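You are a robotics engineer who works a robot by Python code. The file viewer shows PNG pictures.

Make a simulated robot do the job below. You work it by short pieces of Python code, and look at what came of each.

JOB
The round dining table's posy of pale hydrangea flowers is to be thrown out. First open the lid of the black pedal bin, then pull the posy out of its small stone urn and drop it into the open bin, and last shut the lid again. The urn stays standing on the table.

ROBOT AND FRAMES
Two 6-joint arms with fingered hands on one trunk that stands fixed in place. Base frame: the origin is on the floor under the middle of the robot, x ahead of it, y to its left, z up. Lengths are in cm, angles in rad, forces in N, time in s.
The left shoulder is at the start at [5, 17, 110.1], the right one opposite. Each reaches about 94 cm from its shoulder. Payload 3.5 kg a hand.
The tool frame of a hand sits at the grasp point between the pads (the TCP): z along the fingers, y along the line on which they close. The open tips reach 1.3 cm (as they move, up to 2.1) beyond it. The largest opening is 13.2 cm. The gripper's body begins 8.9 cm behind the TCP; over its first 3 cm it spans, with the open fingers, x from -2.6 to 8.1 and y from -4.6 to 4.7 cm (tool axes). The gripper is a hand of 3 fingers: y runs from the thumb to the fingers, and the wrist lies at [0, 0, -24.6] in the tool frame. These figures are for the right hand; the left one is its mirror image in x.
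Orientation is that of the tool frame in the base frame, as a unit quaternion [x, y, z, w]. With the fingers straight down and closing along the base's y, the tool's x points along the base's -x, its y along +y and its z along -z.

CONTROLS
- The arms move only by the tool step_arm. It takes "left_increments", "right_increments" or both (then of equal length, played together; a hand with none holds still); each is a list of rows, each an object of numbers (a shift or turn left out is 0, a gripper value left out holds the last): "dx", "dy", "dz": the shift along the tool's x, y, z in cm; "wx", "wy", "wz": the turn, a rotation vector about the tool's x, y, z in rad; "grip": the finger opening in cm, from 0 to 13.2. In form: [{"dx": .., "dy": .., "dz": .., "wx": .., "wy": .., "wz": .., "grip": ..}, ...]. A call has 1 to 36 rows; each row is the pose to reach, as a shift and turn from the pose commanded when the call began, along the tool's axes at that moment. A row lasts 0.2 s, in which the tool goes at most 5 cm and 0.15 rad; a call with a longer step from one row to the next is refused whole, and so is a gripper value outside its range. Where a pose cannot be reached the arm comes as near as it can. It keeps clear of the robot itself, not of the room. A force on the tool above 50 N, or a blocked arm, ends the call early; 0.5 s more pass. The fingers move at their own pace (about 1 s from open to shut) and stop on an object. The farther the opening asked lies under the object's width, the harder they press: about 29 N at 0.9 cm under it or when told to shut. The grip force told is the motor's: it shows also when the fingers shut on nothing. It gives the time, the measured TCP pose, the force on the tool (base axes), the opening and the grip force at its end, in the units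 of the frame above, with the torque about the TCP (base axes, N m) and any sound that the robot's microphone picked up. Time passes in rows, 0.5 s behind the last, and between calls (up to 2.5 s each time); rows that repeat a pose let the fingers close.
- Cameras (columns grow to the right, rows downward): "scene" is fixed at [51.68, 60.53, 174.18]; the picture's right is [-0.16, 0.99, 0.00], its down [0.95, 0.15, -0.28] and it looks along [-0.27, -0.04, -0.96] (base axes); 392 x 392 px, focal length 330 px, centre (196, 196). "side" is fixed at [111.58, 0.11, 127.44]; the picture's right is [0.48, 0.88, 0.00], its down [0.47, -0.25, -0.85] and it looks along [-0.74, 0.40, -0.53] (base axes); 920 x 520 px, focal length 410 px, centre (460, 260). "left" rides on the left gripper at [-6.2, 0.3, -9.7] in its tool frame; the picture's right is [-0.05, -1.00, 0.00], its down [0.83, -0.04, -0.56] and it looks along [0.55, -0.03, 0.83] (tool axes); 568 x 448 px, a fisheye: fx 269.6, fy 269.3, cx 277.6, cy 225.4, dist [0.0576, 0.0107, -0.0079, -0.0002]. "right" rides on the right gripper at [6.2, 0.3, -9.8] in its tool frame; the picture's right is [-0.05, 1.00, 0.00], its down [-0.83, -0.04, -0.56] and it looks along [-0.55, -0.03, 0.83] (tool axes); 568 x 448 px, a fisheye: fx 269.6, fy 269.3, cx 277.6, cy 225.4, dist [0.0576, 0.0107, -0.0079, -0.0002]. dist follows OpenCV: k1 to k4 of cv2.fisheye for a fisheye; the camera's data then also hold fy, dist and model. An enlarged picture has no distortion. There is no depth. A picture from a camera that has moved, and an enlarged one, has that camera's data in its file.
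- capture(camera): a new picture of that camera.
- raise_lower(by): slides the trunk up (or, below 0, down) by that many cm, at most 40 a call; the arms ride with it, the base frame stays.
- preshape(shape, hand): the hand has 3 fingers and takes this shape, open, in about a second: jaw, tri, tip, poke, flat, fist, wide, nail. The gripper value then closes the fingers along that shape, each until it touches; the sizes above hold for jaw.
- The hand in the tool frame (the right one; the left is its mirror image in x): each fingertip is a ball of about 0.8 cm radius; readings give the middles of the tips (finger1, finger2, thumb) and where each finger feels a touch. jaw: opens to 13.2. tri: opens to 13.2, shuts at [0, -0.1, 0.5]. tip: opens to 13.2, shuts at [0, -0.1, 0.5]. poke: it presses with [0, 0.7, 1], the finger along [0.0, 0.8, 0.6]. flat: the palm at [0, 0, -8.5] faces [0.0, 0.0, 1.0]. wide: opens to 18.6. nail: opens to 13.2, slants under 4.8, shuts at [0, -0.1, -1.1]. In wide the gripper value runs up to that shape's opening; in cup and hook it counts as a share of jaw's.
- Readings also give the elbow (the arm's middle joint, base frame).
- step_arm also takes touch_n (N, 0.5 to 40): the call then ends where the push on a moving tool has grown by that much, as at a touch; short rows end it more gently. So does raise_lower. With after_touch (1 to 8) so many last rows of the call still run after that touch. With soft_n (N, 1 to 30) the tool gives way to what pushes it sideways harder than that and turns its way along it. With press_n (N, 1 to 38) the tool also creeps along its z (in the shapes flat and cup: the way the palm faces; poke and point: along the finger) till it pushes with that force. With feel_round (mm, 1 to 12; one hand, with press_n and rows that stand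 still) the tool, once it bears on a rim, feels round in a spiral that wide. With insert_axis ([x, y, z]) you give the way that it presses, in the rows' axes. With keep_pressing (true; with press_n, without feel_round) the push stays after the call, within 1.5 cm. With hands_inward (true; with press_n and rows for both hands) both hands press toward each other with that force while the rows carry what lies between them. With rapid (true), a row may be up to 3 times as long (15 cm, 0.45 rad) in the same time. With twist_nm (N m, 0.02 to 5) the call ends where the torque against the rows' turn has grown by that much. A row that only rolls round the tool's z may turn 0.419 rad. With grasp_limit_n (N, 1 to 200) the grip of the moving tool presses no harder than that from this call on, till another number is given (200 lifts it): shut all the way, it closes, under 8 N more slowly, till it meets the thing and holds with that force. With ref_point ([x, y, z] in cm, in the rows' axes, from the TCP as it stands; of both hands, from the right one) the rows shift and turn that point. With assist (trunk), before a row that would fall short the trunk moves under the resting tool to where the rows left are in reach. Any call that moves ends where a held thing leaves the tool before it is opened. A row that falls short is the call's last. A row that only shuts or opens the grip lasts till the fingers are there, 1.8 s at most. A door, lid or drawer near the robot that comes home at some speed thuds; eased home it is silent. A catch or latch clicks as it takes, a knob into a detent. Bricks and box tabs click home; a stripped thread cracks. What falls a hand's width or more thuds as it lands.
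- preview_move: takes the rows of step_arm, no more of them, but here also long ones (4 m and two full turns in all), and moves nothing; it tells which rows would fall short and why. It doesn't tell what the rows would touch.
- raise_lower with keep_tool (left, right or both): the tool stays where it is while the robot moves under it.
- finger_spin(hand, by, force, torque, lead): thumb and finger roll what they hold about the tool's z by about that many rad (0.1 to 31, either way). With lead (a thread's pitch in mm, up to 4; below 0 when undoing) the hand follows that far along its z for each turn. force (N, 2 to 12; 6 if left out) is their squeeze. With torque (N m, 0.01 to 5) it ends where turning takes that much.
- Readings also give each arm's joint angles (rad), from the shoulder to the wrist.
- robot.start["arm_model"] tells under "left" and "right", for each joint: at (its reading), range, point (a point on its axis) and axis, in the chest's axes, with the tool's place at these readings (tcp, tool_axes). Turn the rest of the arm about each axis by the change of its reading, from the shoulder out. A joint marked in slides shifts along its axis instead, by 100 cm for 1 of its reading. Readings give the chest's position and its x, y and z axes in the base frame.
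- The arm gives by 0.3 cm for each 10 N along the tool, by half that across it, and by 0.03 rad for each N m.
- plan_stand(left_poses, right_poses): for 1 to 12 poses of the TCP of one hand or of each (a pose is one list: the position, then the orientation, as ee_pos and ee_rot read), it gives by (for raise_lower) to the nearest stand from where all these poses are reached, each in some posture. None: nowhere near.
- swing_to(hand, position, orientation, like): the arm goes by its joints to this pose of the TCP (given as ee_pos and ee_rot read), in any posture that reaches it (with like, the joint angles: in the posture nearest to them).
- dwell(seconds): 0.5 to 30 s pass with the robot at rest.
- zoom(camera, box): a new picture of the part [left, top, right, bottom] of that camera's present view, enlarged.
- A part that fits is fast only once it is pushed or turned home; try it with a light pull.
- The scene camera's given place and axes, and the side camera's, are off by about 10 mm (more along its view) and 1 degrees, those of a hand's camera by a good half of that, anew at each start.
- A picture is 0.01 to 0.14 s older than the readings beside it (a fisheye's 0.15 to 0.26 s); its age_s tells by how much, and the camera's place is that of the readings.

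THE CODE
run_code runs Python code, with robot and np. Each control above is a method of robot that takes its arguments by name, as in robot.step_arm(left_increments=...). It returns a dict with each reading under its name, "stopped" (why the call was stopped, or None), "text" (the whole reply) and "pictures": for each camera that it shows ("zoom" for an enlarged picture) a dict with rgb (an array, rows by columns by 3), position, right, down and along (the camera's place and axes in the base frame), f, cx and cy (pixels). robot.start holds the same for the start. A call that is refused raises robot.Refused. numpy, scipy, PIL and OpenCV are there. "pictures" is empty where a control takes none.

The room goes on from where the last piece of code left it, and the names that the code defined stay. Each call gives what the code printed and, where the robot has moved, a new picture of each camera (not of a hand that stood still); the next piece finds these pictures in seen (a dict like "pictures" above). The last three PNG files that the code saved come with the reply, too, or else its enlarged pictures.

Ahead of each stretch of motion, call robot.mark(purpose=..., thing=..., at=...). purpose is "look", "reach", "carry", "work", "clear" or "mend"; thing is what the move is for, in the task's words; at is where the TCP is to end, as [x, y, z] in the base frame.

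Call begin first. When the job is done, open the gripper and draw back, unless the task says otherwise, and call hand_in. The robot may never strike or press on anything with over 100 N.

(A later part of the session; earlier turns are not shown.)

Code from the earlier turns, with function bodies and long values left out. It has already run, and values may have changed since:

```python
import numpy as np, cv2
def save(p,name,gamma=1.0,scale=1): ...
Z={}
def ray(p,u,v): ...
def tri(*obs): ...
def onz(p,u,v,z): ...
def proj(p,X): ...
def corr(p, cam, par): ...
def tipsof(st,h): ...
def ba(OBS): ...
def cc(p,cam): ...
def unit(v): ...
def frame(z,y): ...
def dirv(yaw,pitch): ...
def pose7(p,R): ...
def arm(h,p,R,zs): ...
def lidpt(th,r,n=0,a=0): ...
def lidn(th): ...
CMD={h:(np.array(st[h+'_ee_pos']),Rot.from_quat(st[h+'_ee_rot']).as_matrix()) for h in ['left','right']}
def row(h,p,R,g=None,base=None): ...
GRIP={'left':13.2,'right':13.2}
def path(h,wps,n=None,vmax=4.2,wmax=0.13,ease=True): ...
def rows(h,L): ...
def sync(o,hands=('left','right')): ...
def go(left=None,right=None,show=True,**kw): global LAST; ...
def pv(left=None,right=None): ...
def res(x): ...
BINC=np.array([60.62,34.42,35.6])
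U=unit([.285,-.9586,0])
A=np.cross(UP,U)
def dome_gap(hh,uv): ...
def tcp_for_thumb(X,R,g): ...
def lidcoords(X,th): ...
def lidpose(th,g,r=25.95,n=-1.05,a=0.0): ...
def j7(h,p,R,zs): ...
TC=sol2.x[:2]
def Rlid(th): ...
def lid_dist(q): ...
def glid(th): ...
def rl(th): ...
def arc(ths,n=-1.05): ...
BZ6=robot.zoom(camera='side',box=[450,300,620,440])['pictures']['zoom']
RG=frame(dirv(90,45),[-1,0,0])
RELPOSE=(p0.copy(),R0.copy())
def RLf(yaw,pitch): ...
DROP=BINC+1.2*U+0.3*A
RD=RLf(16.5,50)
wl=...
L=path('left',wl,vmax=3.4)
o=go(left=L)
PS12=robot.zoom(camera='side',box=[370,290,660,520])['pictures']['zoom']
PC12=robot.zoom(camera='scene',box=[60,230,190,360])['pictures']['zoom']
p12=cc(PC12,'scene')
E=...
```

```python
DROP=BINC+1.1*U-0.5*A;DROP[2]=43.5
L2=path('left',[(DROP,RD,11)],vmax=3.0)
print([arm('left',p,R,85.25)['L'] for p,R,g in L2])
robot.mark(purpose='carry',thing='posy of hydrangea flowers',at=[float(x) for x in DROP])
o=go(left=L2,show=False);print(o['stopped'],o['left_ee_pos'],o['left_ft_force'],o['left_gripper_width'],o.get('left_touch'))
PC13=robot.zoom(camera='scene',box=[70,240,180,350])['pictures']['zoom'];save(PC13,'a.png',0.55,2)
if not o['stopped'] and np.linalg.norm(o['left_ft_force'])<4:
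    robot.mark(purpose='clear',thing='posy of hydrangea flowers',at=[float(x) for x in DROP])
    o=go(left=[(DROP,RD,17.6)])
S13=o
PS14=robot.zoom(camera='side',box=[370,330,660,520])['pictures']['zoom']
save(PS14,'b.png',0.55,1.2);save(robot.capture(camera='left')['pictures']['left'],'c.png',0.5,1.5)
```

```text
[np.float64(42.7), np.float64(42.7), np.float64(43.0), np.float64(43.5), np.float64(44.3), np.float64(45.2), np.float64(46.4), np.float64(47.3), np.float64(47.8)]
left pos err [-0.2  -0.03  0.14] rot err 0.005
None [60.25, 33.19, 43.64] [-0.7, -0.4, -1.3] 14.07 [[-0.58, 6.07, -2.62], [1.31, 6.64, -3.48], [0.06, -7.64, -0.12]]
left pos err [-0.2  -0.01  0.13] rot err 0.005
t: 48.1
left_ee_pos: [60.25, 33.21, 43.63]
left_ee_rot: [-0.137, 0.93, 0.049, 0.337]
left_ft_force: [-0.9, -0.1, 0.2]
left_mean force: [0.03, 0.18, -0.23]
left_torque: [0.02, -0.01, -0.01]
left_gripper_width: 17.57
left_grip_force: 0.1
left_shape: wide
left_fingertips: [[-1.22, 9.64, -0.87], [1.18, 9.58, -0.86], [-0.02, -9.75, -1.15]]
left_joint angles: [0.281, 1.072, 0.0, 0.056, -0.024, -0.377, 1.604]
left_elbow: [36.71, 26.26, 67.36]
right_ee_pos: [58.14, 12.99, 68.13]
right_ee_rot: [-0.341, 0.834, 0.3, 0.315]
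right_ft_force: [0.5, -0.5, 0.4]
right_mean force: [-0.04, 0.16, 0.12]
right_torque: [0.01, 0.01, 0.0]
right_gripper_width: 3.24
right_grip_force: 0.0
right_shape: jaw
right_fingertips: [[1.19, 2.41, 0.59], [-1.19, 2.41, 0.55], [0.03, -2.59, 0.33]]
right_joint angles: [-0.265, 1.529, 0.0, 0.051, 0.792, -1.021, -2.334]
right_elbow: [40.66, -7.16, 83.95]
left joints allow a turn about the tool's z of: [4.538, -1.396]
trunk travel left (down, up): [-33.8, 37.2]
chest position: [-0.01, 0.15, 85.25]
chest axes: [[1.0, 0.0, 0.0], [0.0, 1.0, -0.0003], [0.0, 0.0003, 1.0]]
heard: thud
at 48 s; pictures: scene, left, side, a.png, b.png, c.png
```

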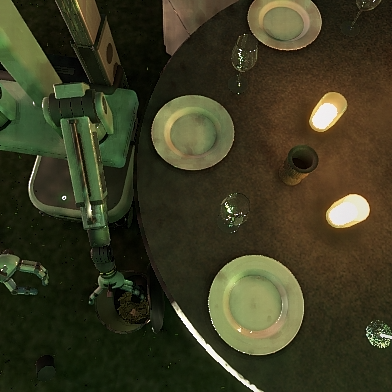

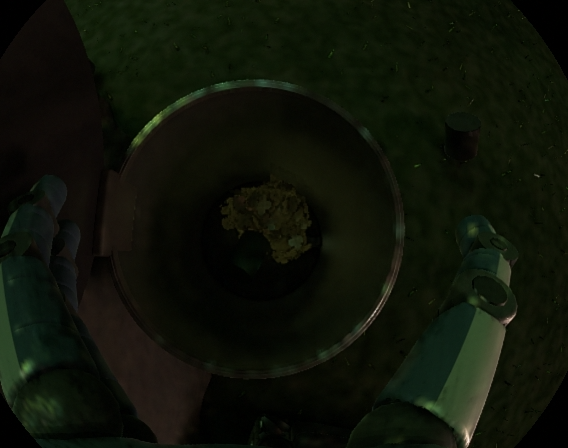

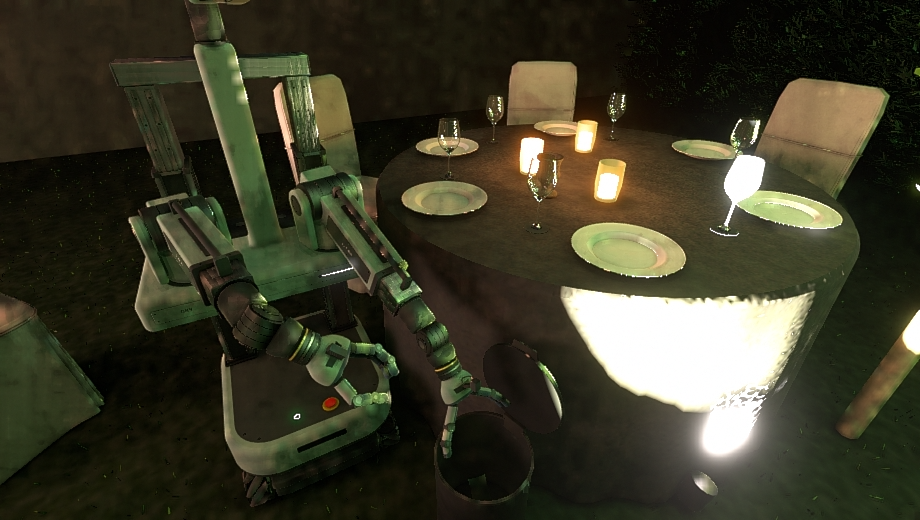

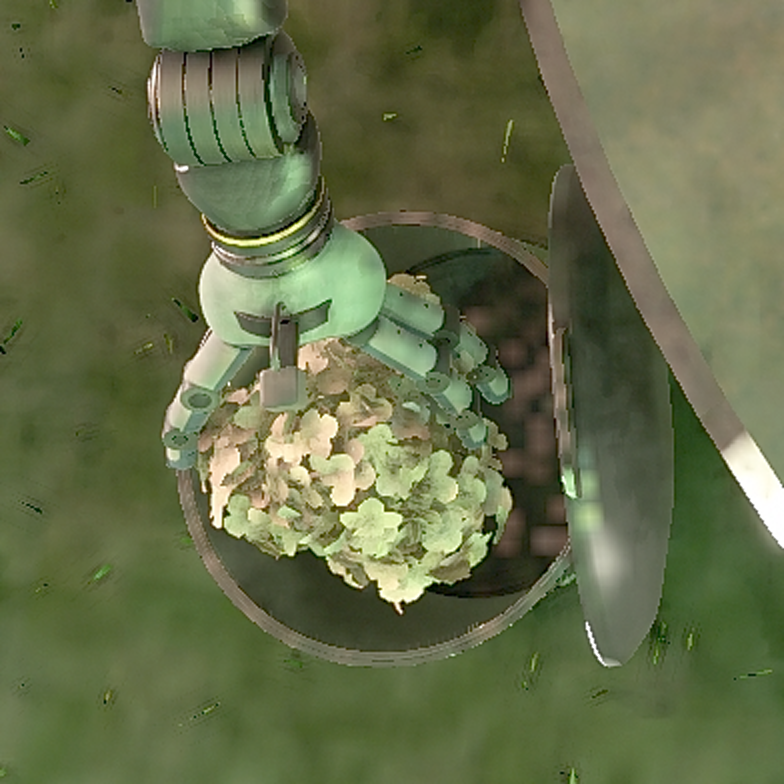

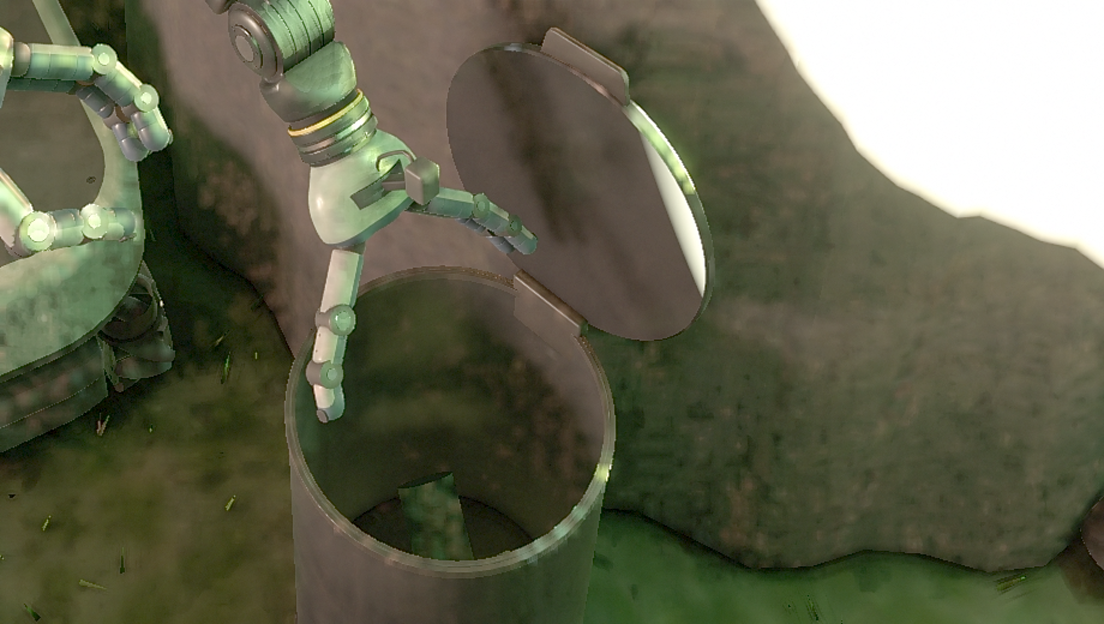

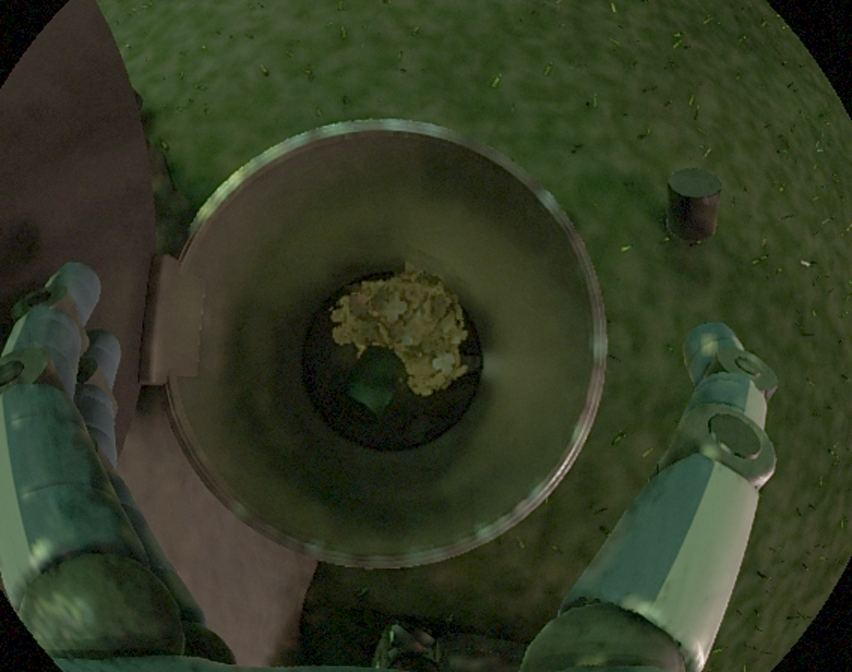

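```python
BZ14=robot.zoom(camera='side',box=[450,300,620,440])['pictures']['zoom']
im=np.stack([BZ6['rgb'].mean(2),BZ14['rgb'].mean(2),BZ14['rgb'].mean(2)],-1).astype(np.uint8);save(im,'a.png',0.5,1.2)
wl=[([60.9,32.6,56],RD,13.2),([61.2,33.3,70],RD,13.2),([59.6,37.5,85],RLf(21,49),13.2),([54,46,96],RLf(31,47),13.2)]
GRIP['left']=17.6
Ll=path('left',wl,vmax=3.9)
pr,Rr=RELPOSE
Lr=path('right',[(pr+[0.5,-6,5.2],Rr,3.3),(pr+[0.1,-0.4,2.8],Rr,3.3),(pr+[0,0,0.0],Rr,3.3)],vmax=3.6)
d=len(Ll)-4
Lr2=[(CMD['right'][0],CMD['right'][1],3.3)]*d+Lr
Ll2=Ll+[Ll[-1]]*(len(Lr2)-len(Ll));print(len(Ll2))
for a,b in zip(Ll2,Lr2):print(a[0].round(1),round(a[2],1),arm('left',a[0],a[1],85.25)['L'],b[0].round(1),lidcoords(b[0]+b[1]@[1.2,2.4,.6],90).round(1))
pv(Ll2,Lr2)
```

```text
25
[60.5 33.1 44.9] 17.1 47.1 [58. 13. 68.] [ 31.8 -10.4 -30.3]
[60.6 33.  47.6] 16.2 46.0 [58. 13. 68.] [ 31.8 -10.4 -30.3]
[60.7 32.7 51.7] 14.7 44.6 [58. 13. 68.] [ 31.8 -10.4 -30.3]
[60.9 32.6 55.7] 13.3 43.5 [58. 13. 68.] [ 31.8 -10.4 -30.3]
[61.  32.6 59.8] 13.2 42.8 [58. 13. 68.] [ 31.8 -10.4 -30.3]
[61.1 32.7 63.9] 13.2 42.5 [58. 13. 68.] [ 31.8 -10.4 -30.3]
[61.2 33.1 68. ] 13.2 42.6 [58. 13. 68.] [ 31.8 -10.4 -30.3]
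[61.2 33.6 72.1] 13.2 43.0 [58. 13. 68.] [ 31.8 -10.4 -30.3]
[61.  34.4 76.2] 13.2 43.8 [58. 13. 68.] [ 31.8 -10.4 -30.3]
[60.6 35.5 80.1] 13.2 44.7 [58. 13. 68.] [ 31.8 -10.4 -30.3]
[59.9 36.9 83.8] 13.2 45.6 [58. 13. 68.] [ 31.8 -10.4 -30.3]
[58.8 38.8 87.2] 13.2 46.5 [58. 13. 68.] [ 31.8 -10.4 -30.3]
[57.4 41.  90.3] 13.2 47.3 [58.  14.  68.1] [ 31.9 -10.2 -29.3]
[55.8 43.4 93.2] 13.2 48.2 [57.9 16.  68.2] [ 32.1  -9.6 -27.4]
[54.6 45.1 95.1] 13.2 48.9 [57.9 19.1 68.4] [ 32.3  -8.8 -24.4]
[54. 46. 96.] 13.2 49.3 [57.8 22.2 68.6] [ 32.4  -8.  -21.4]
[54. 46. 96.] 13.2 49.3 [57.7 25.4 68.7] [ 32.5  -7.2 -18.3]
[54. 46. 96.] 13.2 49.3 [57.6 28.7 68.7] [ 32.5  -6.4 -15.1]
[54. 46. 96.] 13.2 49.3 [57.4 32.1 68.6] [ 32.4  -5.5 -11.9]
[54. 46. 96.] 13.2 49.3 [57.3 35.6 68.4] [32.2 -4.7 -8.4]
[54. 46. 96.] 13.2 49.3 [57.1 39.3 68. ] [31.8 -3.9 -4.9]
[54. 46. 96.] 13.2 49.3 [56.8 43.  67.3] [31.2 -3.  -1.2]
[54. 46. 96.] 13.2 49.3 [56.6 45.8 65.8] [29.6 -2.4  1.5]
[54. 46. 96.] 13.2 49.3 [56.5 46.3 63.8] [27.6 -2.3  2.1]
[54. 46. 96.] 13.2 49.3 [56.5 46.4 62.6] [26.5 -2.4  2.1]
every row is in reach
left fingertips at the last pose, as now bent (base frame): [[49.2, 54.4, 97.4], [47.7, 53.4, 95.8], [58.3, 37.3, 96.8]]
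right fingertips at the last pose, as now bent (base frame): [[54.3, 47.7, 62.2], [55.7, 48.6, 63.9], [58.7, 45.1, 61.7]]
at 48 s; pictures: scene, side, a.png
```

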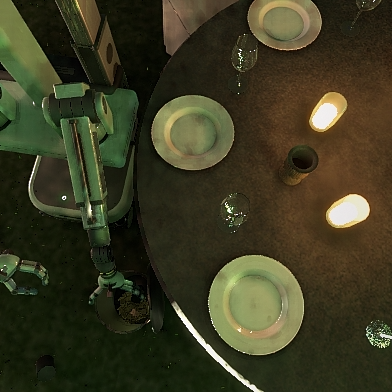

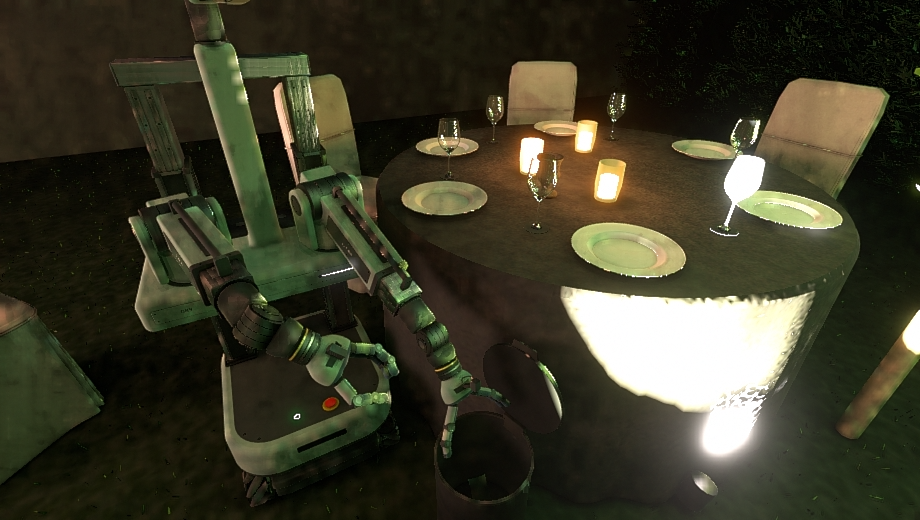

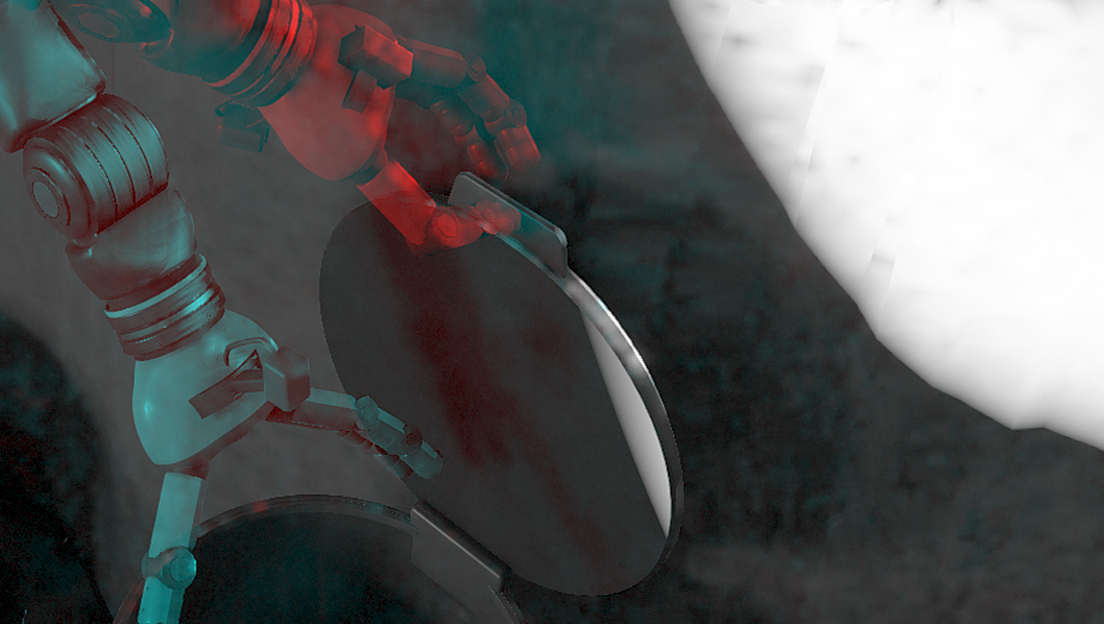

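```python
cage=arc([90.5])[0]
Lr3=Lr2[:-1]+[(pr+[-0.1,0,0.1],Rr,2.8),(cage[0]+[0.1,-0.1,0.1],cage[1],2.0)]
Ll3=Ll+[Ll[-1]]*(len(Lr3)-len(Ll))
k=d
robot.mark(purpose='reach',thing='lid of the black pedal bin',at=[float(x) for x in cage[0]])
o=go(Ll3,Lr3);S15=o
print(lidcoords(tipsof(o,'right')[2],90),lidcoords(tipsof(o,'right')[0],90))
BR15=robot.zoom(camera='right',box=[150,60,430,340])['pictures']['zoom'];save(BR15,'a.png',0.5,1.2)
BZ15=robot.zoom(camera='side',box=[450,300,620,440])['pictures']['zoom'];save(BZ15,'b.png',0.6,1.2)
```

```text
left pos err [-0.07 -0.09 -0.03] rot err 0.007
right pos err [ 0.07 -0.1  -0.1 ] rot err 0.005
t: 54.1
left_ee_pos: [53.93, 45.91, 95.97]
left_ee_rot: [-0.251, 0.897, 0.097, 0.351]
left_ft_force: [-0.1, 0.1, -0.3]
left_torque: [-0.01, -0.01, 0.01]
left_gripper_width: 13.15
left_grip_force: 0.1
left_shape: wide
left_fingertips: [[-1.17, 7.41, 0.49], [1.2, 7.36, 0.59], [0.0, -7.49, 0.33]]
left_joint angles: [0.531, 2.192, 0.0, 0.073, -0.009, -1.449, 1.581]
left_elbow: [32.49, 33.19, 108.06]
right_ee_pos: [56.52, 46.28, 62.23]
right_ee_rot: [-0.333, 0.837, 0.304, 0.31]
right_ft_force: [0.3, 0.0, 0.3]
right_torque: [-0.02, -0.02, 0.0]
right_gripper_width: 1.84
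right_grip_force: 0.1
right_shape: jaw
right_fingertips: [[1.2, 1.68, 0.48], [-1.24, 1.56, 0.52], [-0.02, -1.57, 0.35]]
right_joint angles: [-0.806, 1.452, 0.0, 0.216, 0.468, -0.637, -1.782]
right_elbow: [41.89, 21.75, 78.88]
left joints allow a turn about the tool's z of: [4.538, -1.396]
right joints allow a turn about the tool's z of: [4.712, -1.222]
trunk travel left (down, up): [-33.8, 37.2]
chest position: [-0.02, 0.19, 85.25]
chest axes: [[1.0, 0.0, 0.0001], [0.0, 1.0, -0.0008], [-0.0001, 0.0008, 1.0]]
[25.952  0.498 -0.978] [25.973 -2.024  1.411]
at 54 s; pictures: scene, right, left, side, a.png, b.png
```

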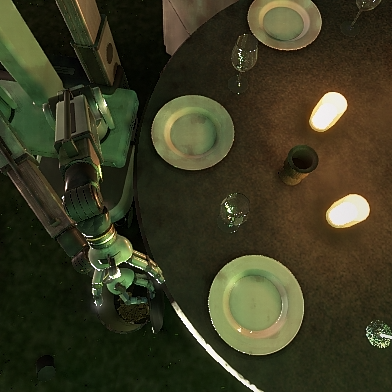

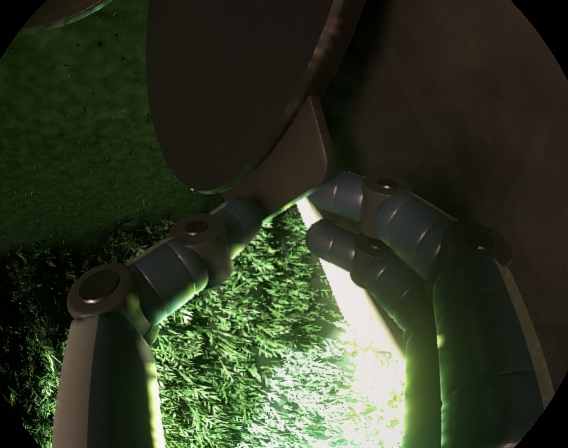

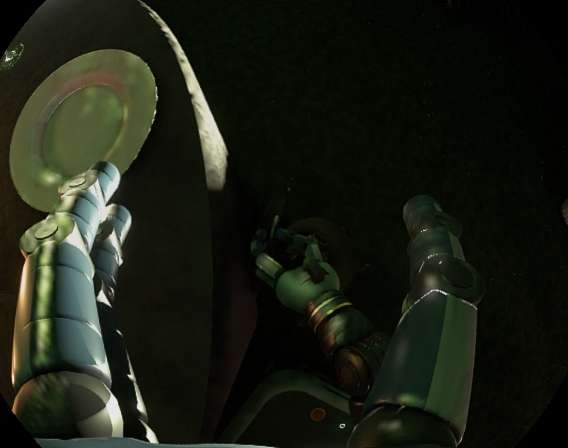

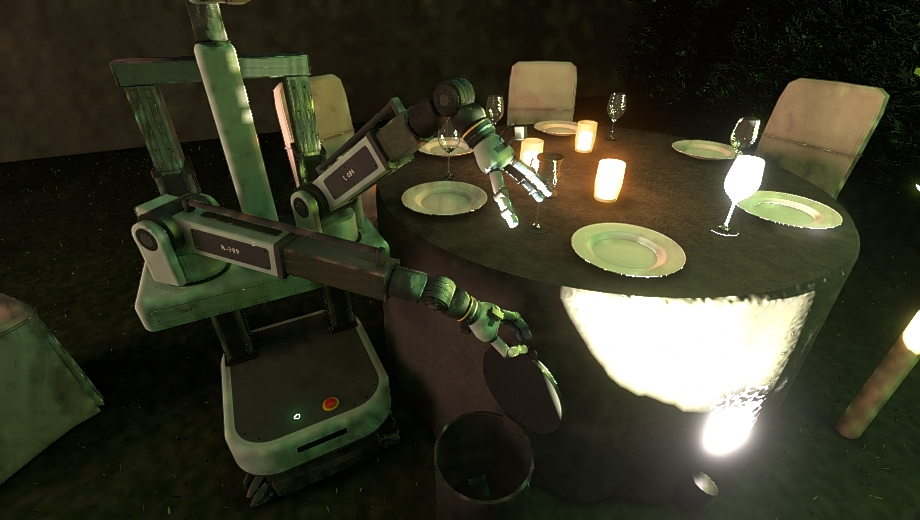

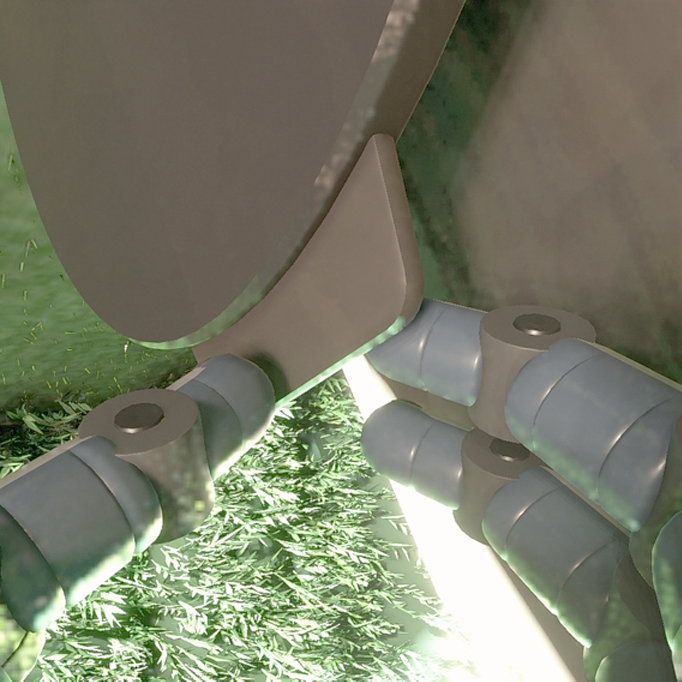

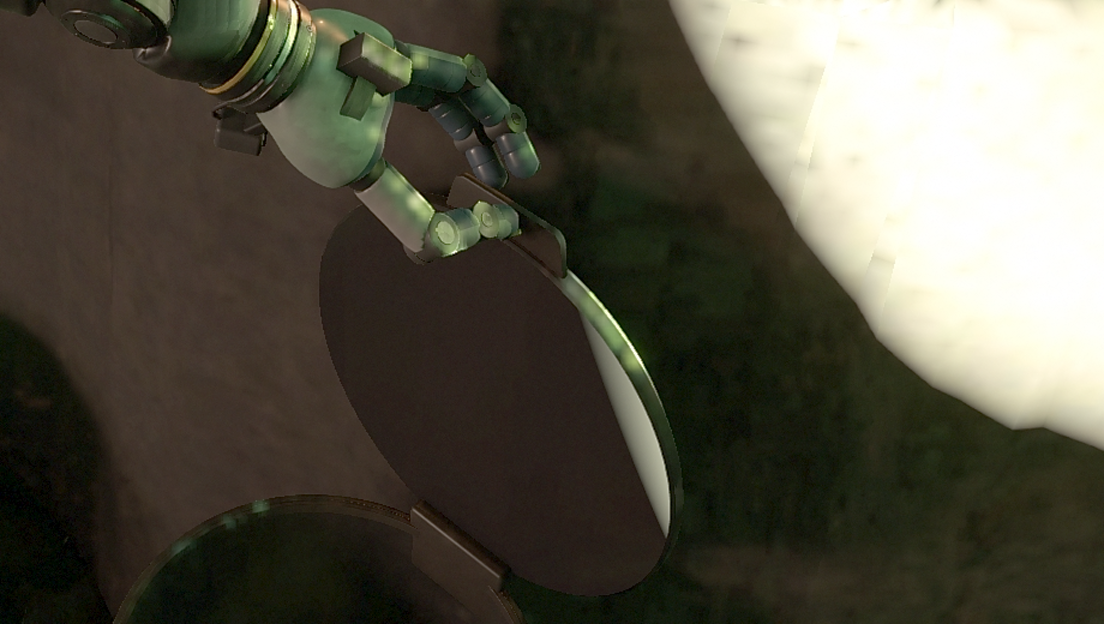

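```python
L=arc([89.5,87.5,84.5,80.5,76,71,65.5,60,54,48,42,36,30,24,18.5,13.5,9.5,6.5,4.3,2.8,1.7,0.9,0.2])+[lidpose(0,3.4,26.25,-1.35,0.5),lidpose(0,3.6,26.3,-1.6,0.5)]
robot.mark(purpose='work',thing='lid of the black pedal bin',at=[float(x) for x in L[-1][0]])
o=go(right=L);S16=o
BR16=robot.zoom(camera='right',box=[100,0,420,320])['pictures']['zoom'];save(BR16,'a.png',0.5,1.4)
BZ16=robot.zoom(camera='side',box=[380,400,562,520])['pictures']['zoom'];save(BZ16,'b.png',0.6,1.2)
```

```text
right pos err [ 0.07  0.09 -0.12] rot err 0.003
t: 59.5
left_ee_pos: [53.94, 45.88, 95.98]
left_ee_rot: [-0.251, 0.897, 0.097, 0.351]
left_ft_force: [0.3, 0.4, 0.3]
left_torque: [0.05, 0.0, 0.0]
left_gripper_width: 13.15
left_grip_force: 0.1
left_shape: wide
left_fingertips: [[-1.17, 7.41, 0.49], [1.2, 7.36, 0.59], [0.0, -7.49, 0.33]]
left_joint angles: [0.531, 2.192, 0.0, 0.073, -0.009, -1.449, 1.581]
left_elbow: [32.49, 33.19, 108.06]
right_ee_pos: [65.39, 22.14, 36.52]
right_ee_rot: [0.16, 0.829, 0.527, 0.102]
right_ft_force: [-0.1, 0.0, 0.1]
right_torque: [-0.02, -0.02, -0.01]
right_gripper_width: 3.59
right_grip_force: 0.1
right_shape: jaw
right_fingertips: [[1.19, 2.63, 0.55], [-1.21, 2.67, 0.56], [-0.01, -2.72, 0.44]]
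right_joint angles: [-0.339, 0.965, 0.0, 0.251, 1.56, -0.749, -2.007]
right_elbow: [49.09, -1.54, 53.04]
right joints allow a turn about the tool's z of: [4.887, -0.873]
trunk travel left (down, up): [-33.8, 37.2]
chest position: [-0.01, 0.16, 85.25]
chest axes: [[1.0, 0.0, 0.0], [0.0, 1.0, -0.0005], [0.0, 0.0005, 1.0]]
at 60 s; pictures: scene, right, side, a.png, b.png
```

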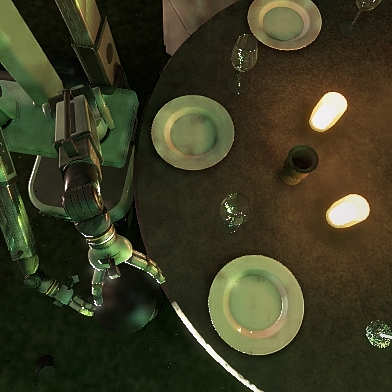

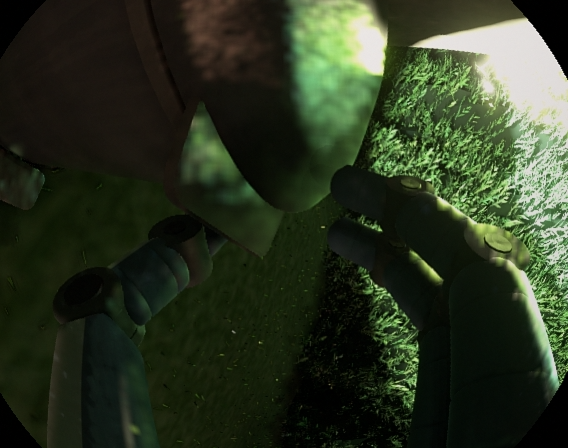

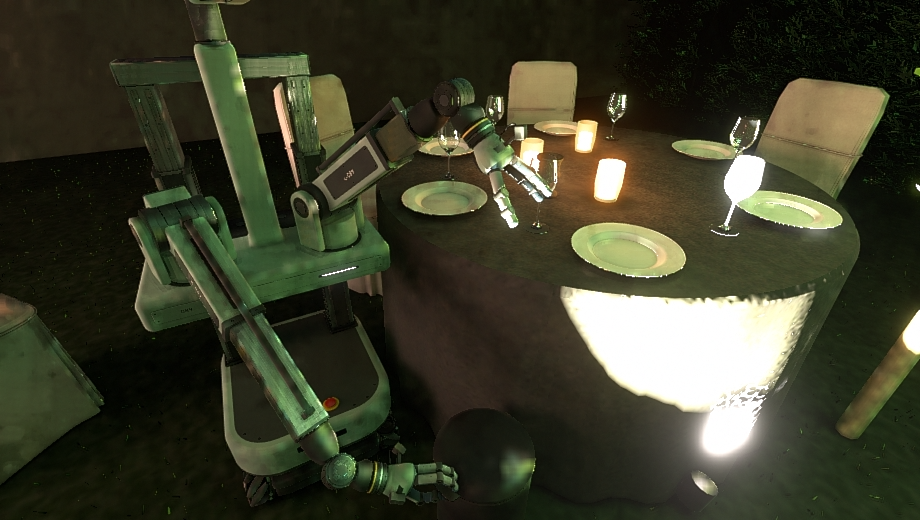

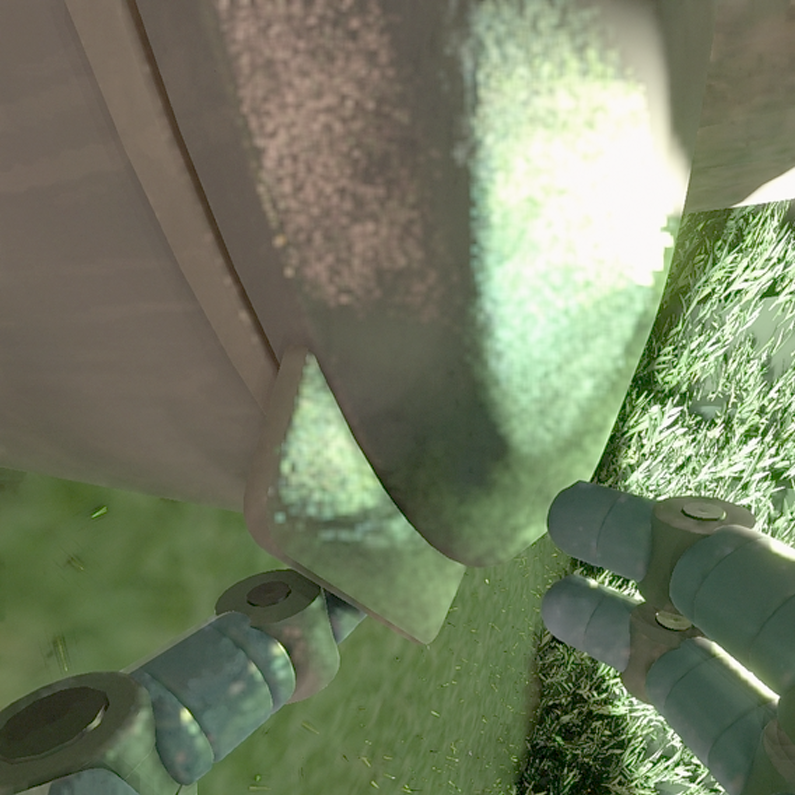

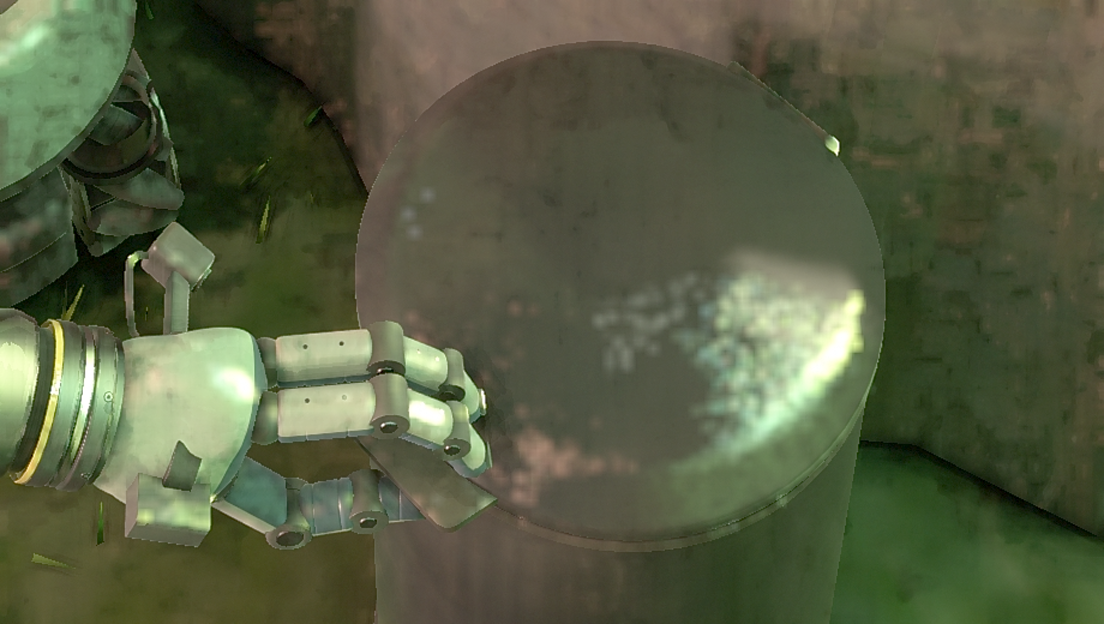

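```python
pm=lidpose(0,4.6,29.4,-1.7,-1.6);END=np.array([60.,8.5,45])
L=path('right',[pm,(END,pm[1],13.2)],vmax=2.4)
for x in L:print(x[0].round(1),lidcoords(x[0]+x[1]@[0,-(.92+x[2]/2),.42],0).round(2),round(x[2],1))
robot.mark(purpose='clear',thing='lid of the black pedal bin',at=[float(x) for x in END])
o=go(right=L);S17=o
def ov(a,b): return np.stack([a['rgb'].mean(2),b['rgb'].mean(2),b['rgb'].mean(2)],-1).astype(np.uint8)
F1=robot.zoom(camera='side',box=[410,390,560,520])['pictures']['zoom'];save(ov(Z['bin_side'],F1),'a.png',0.5,1.1)
F2=robot.zoom(camera='scene',box=[200,70,392,262])['pictures']['zoom'];save(ov(Z['table_scene'],F2),'b.png',0.7,2)
F3=robot.zoom(camera='right',box=[60,0,380,320])['pictures']['zoom'];save(F3,'c.png',0.5,1.4)
```

```text
[65.1 21.3 36.7] [27.03  0.01 -1.66] 3.8
[64.6 19.7 36.8] [28.47 -0.96 -1.73] 4.3
[63.9 17.5 37.3] [30.58 -2.45 -1.74] 5.5
[63.1 15.4 38.3] [32.56 -3.95 -1.47] 7.0
[62.3 13.6 39.7] [34.39 -5.42 -0.82] 8.6
[61.6 11.8 41.3] [36.11 -6.87  0.1 ] 10.1
[60.8 10.1 43.1] [37.75 -8.3   1.21] 11.7
[60.3  9.  44.4] [38.82 -9.25  2.  ] 12.7
[60.   8.5 45. ] [39.36 -9.72  2.41] 13.2
right pos err [ 0.11 -0.05  0.02] rot err 0.005
t: 62.7
left_ee_pos: [53.93, 45.9, 96.01]
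left_ee_rot: [-0.251, 0.897, 0.097, 0.351]
left_ft_force: [0.3, 0.0, -0.1]
left_torque: [0.01, 0.0, 0.0]
left_gripper_width: 13.15
left_grip_force: 0.1
left_shape: wide
left_fingertips: [[-1.17, 7.41, 0.49], [1.2, 7.36, 0.59], [0.0, -7.49, 0.33]]
left_joint angles: [0.531, 2.192, 0.0, 0.075, -0.007, -1.449, 1.581]
left_elbow: [32.49, 33.19, 108.06]
right_ee_pos: [60.11, 8.45, 45.02]
right_ee_rot: [0.159, 0.829, 0.527, 0.102]
right_ft_force: [-0.3, -0.3, 0.9]
right_torque: [0.0, 0.01, -0.01]
right_gripper_width: 13.22
right_grip_force: 0.1
right_shape: jaw
right_fingertips: [[1.18, 7.42, 0.47], [-1.25, 7.39, 0.52], [-0.03, -7.6, 0.31]]
right_joint angles: [-0.103, 1.005, 0.0, 0.136, 1.408, -0.948, -1.977]
right_elbow: [43.44, -13.37, 60.75]
right joints allow a turn about the tool's z of: [4.887, -1.047]
trunk travel left (down, up): [-33.8, 37.2]
chest position: [-0.01, 0.15, 85.25]
chest axes: [[1.0, 0.0, 0.0], [0.0, 1.0, -0.0004], [0.0, 0.0004, 1.0]]
at 63 s; pictures: scene, right, side, a.png, b.png, c.png
```

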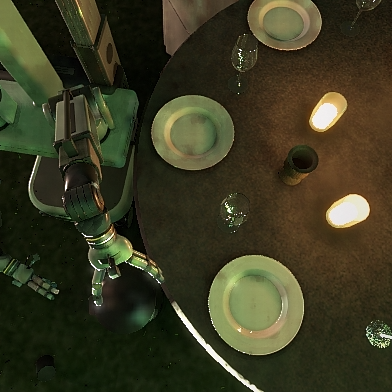

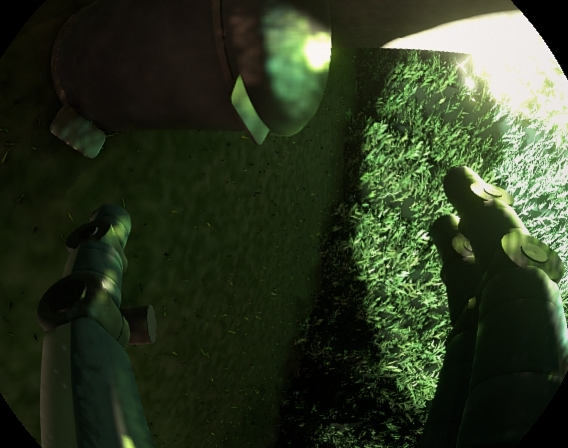

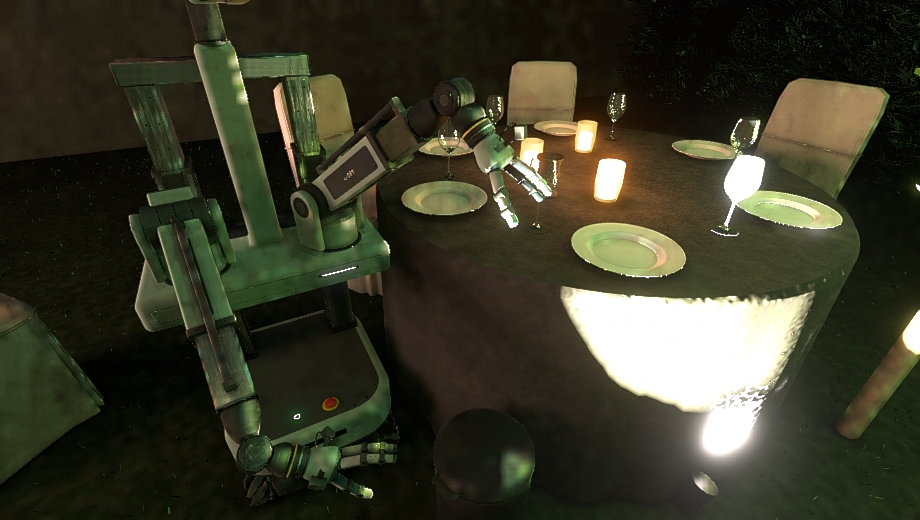

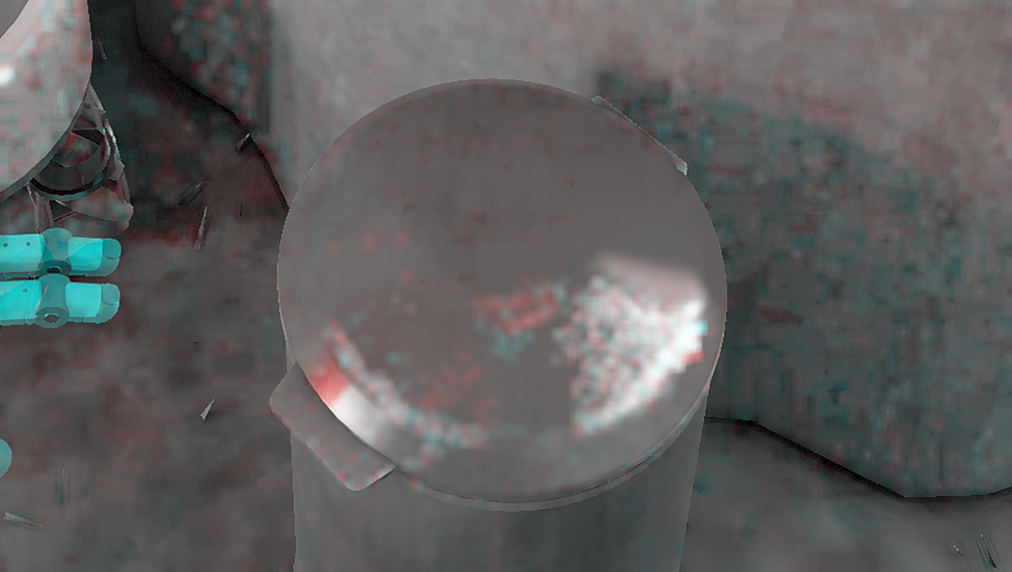

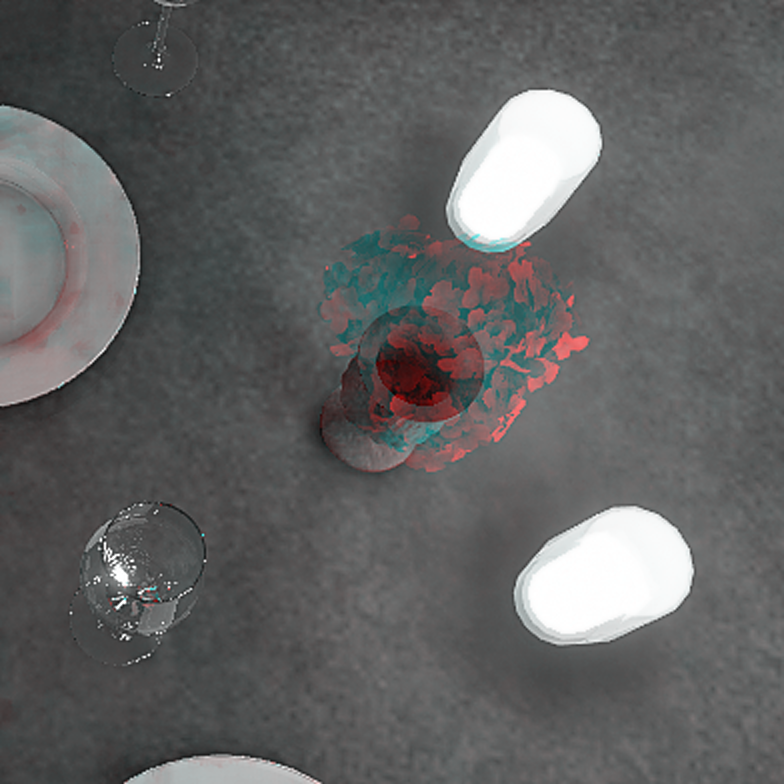

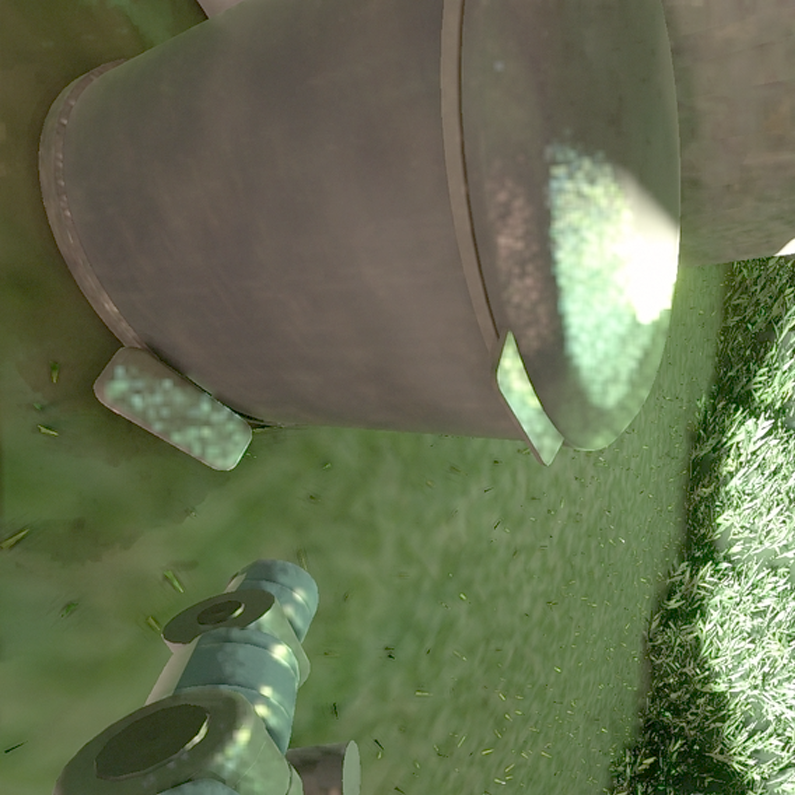

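Request:
hand_in()

```text
Handed in.
```

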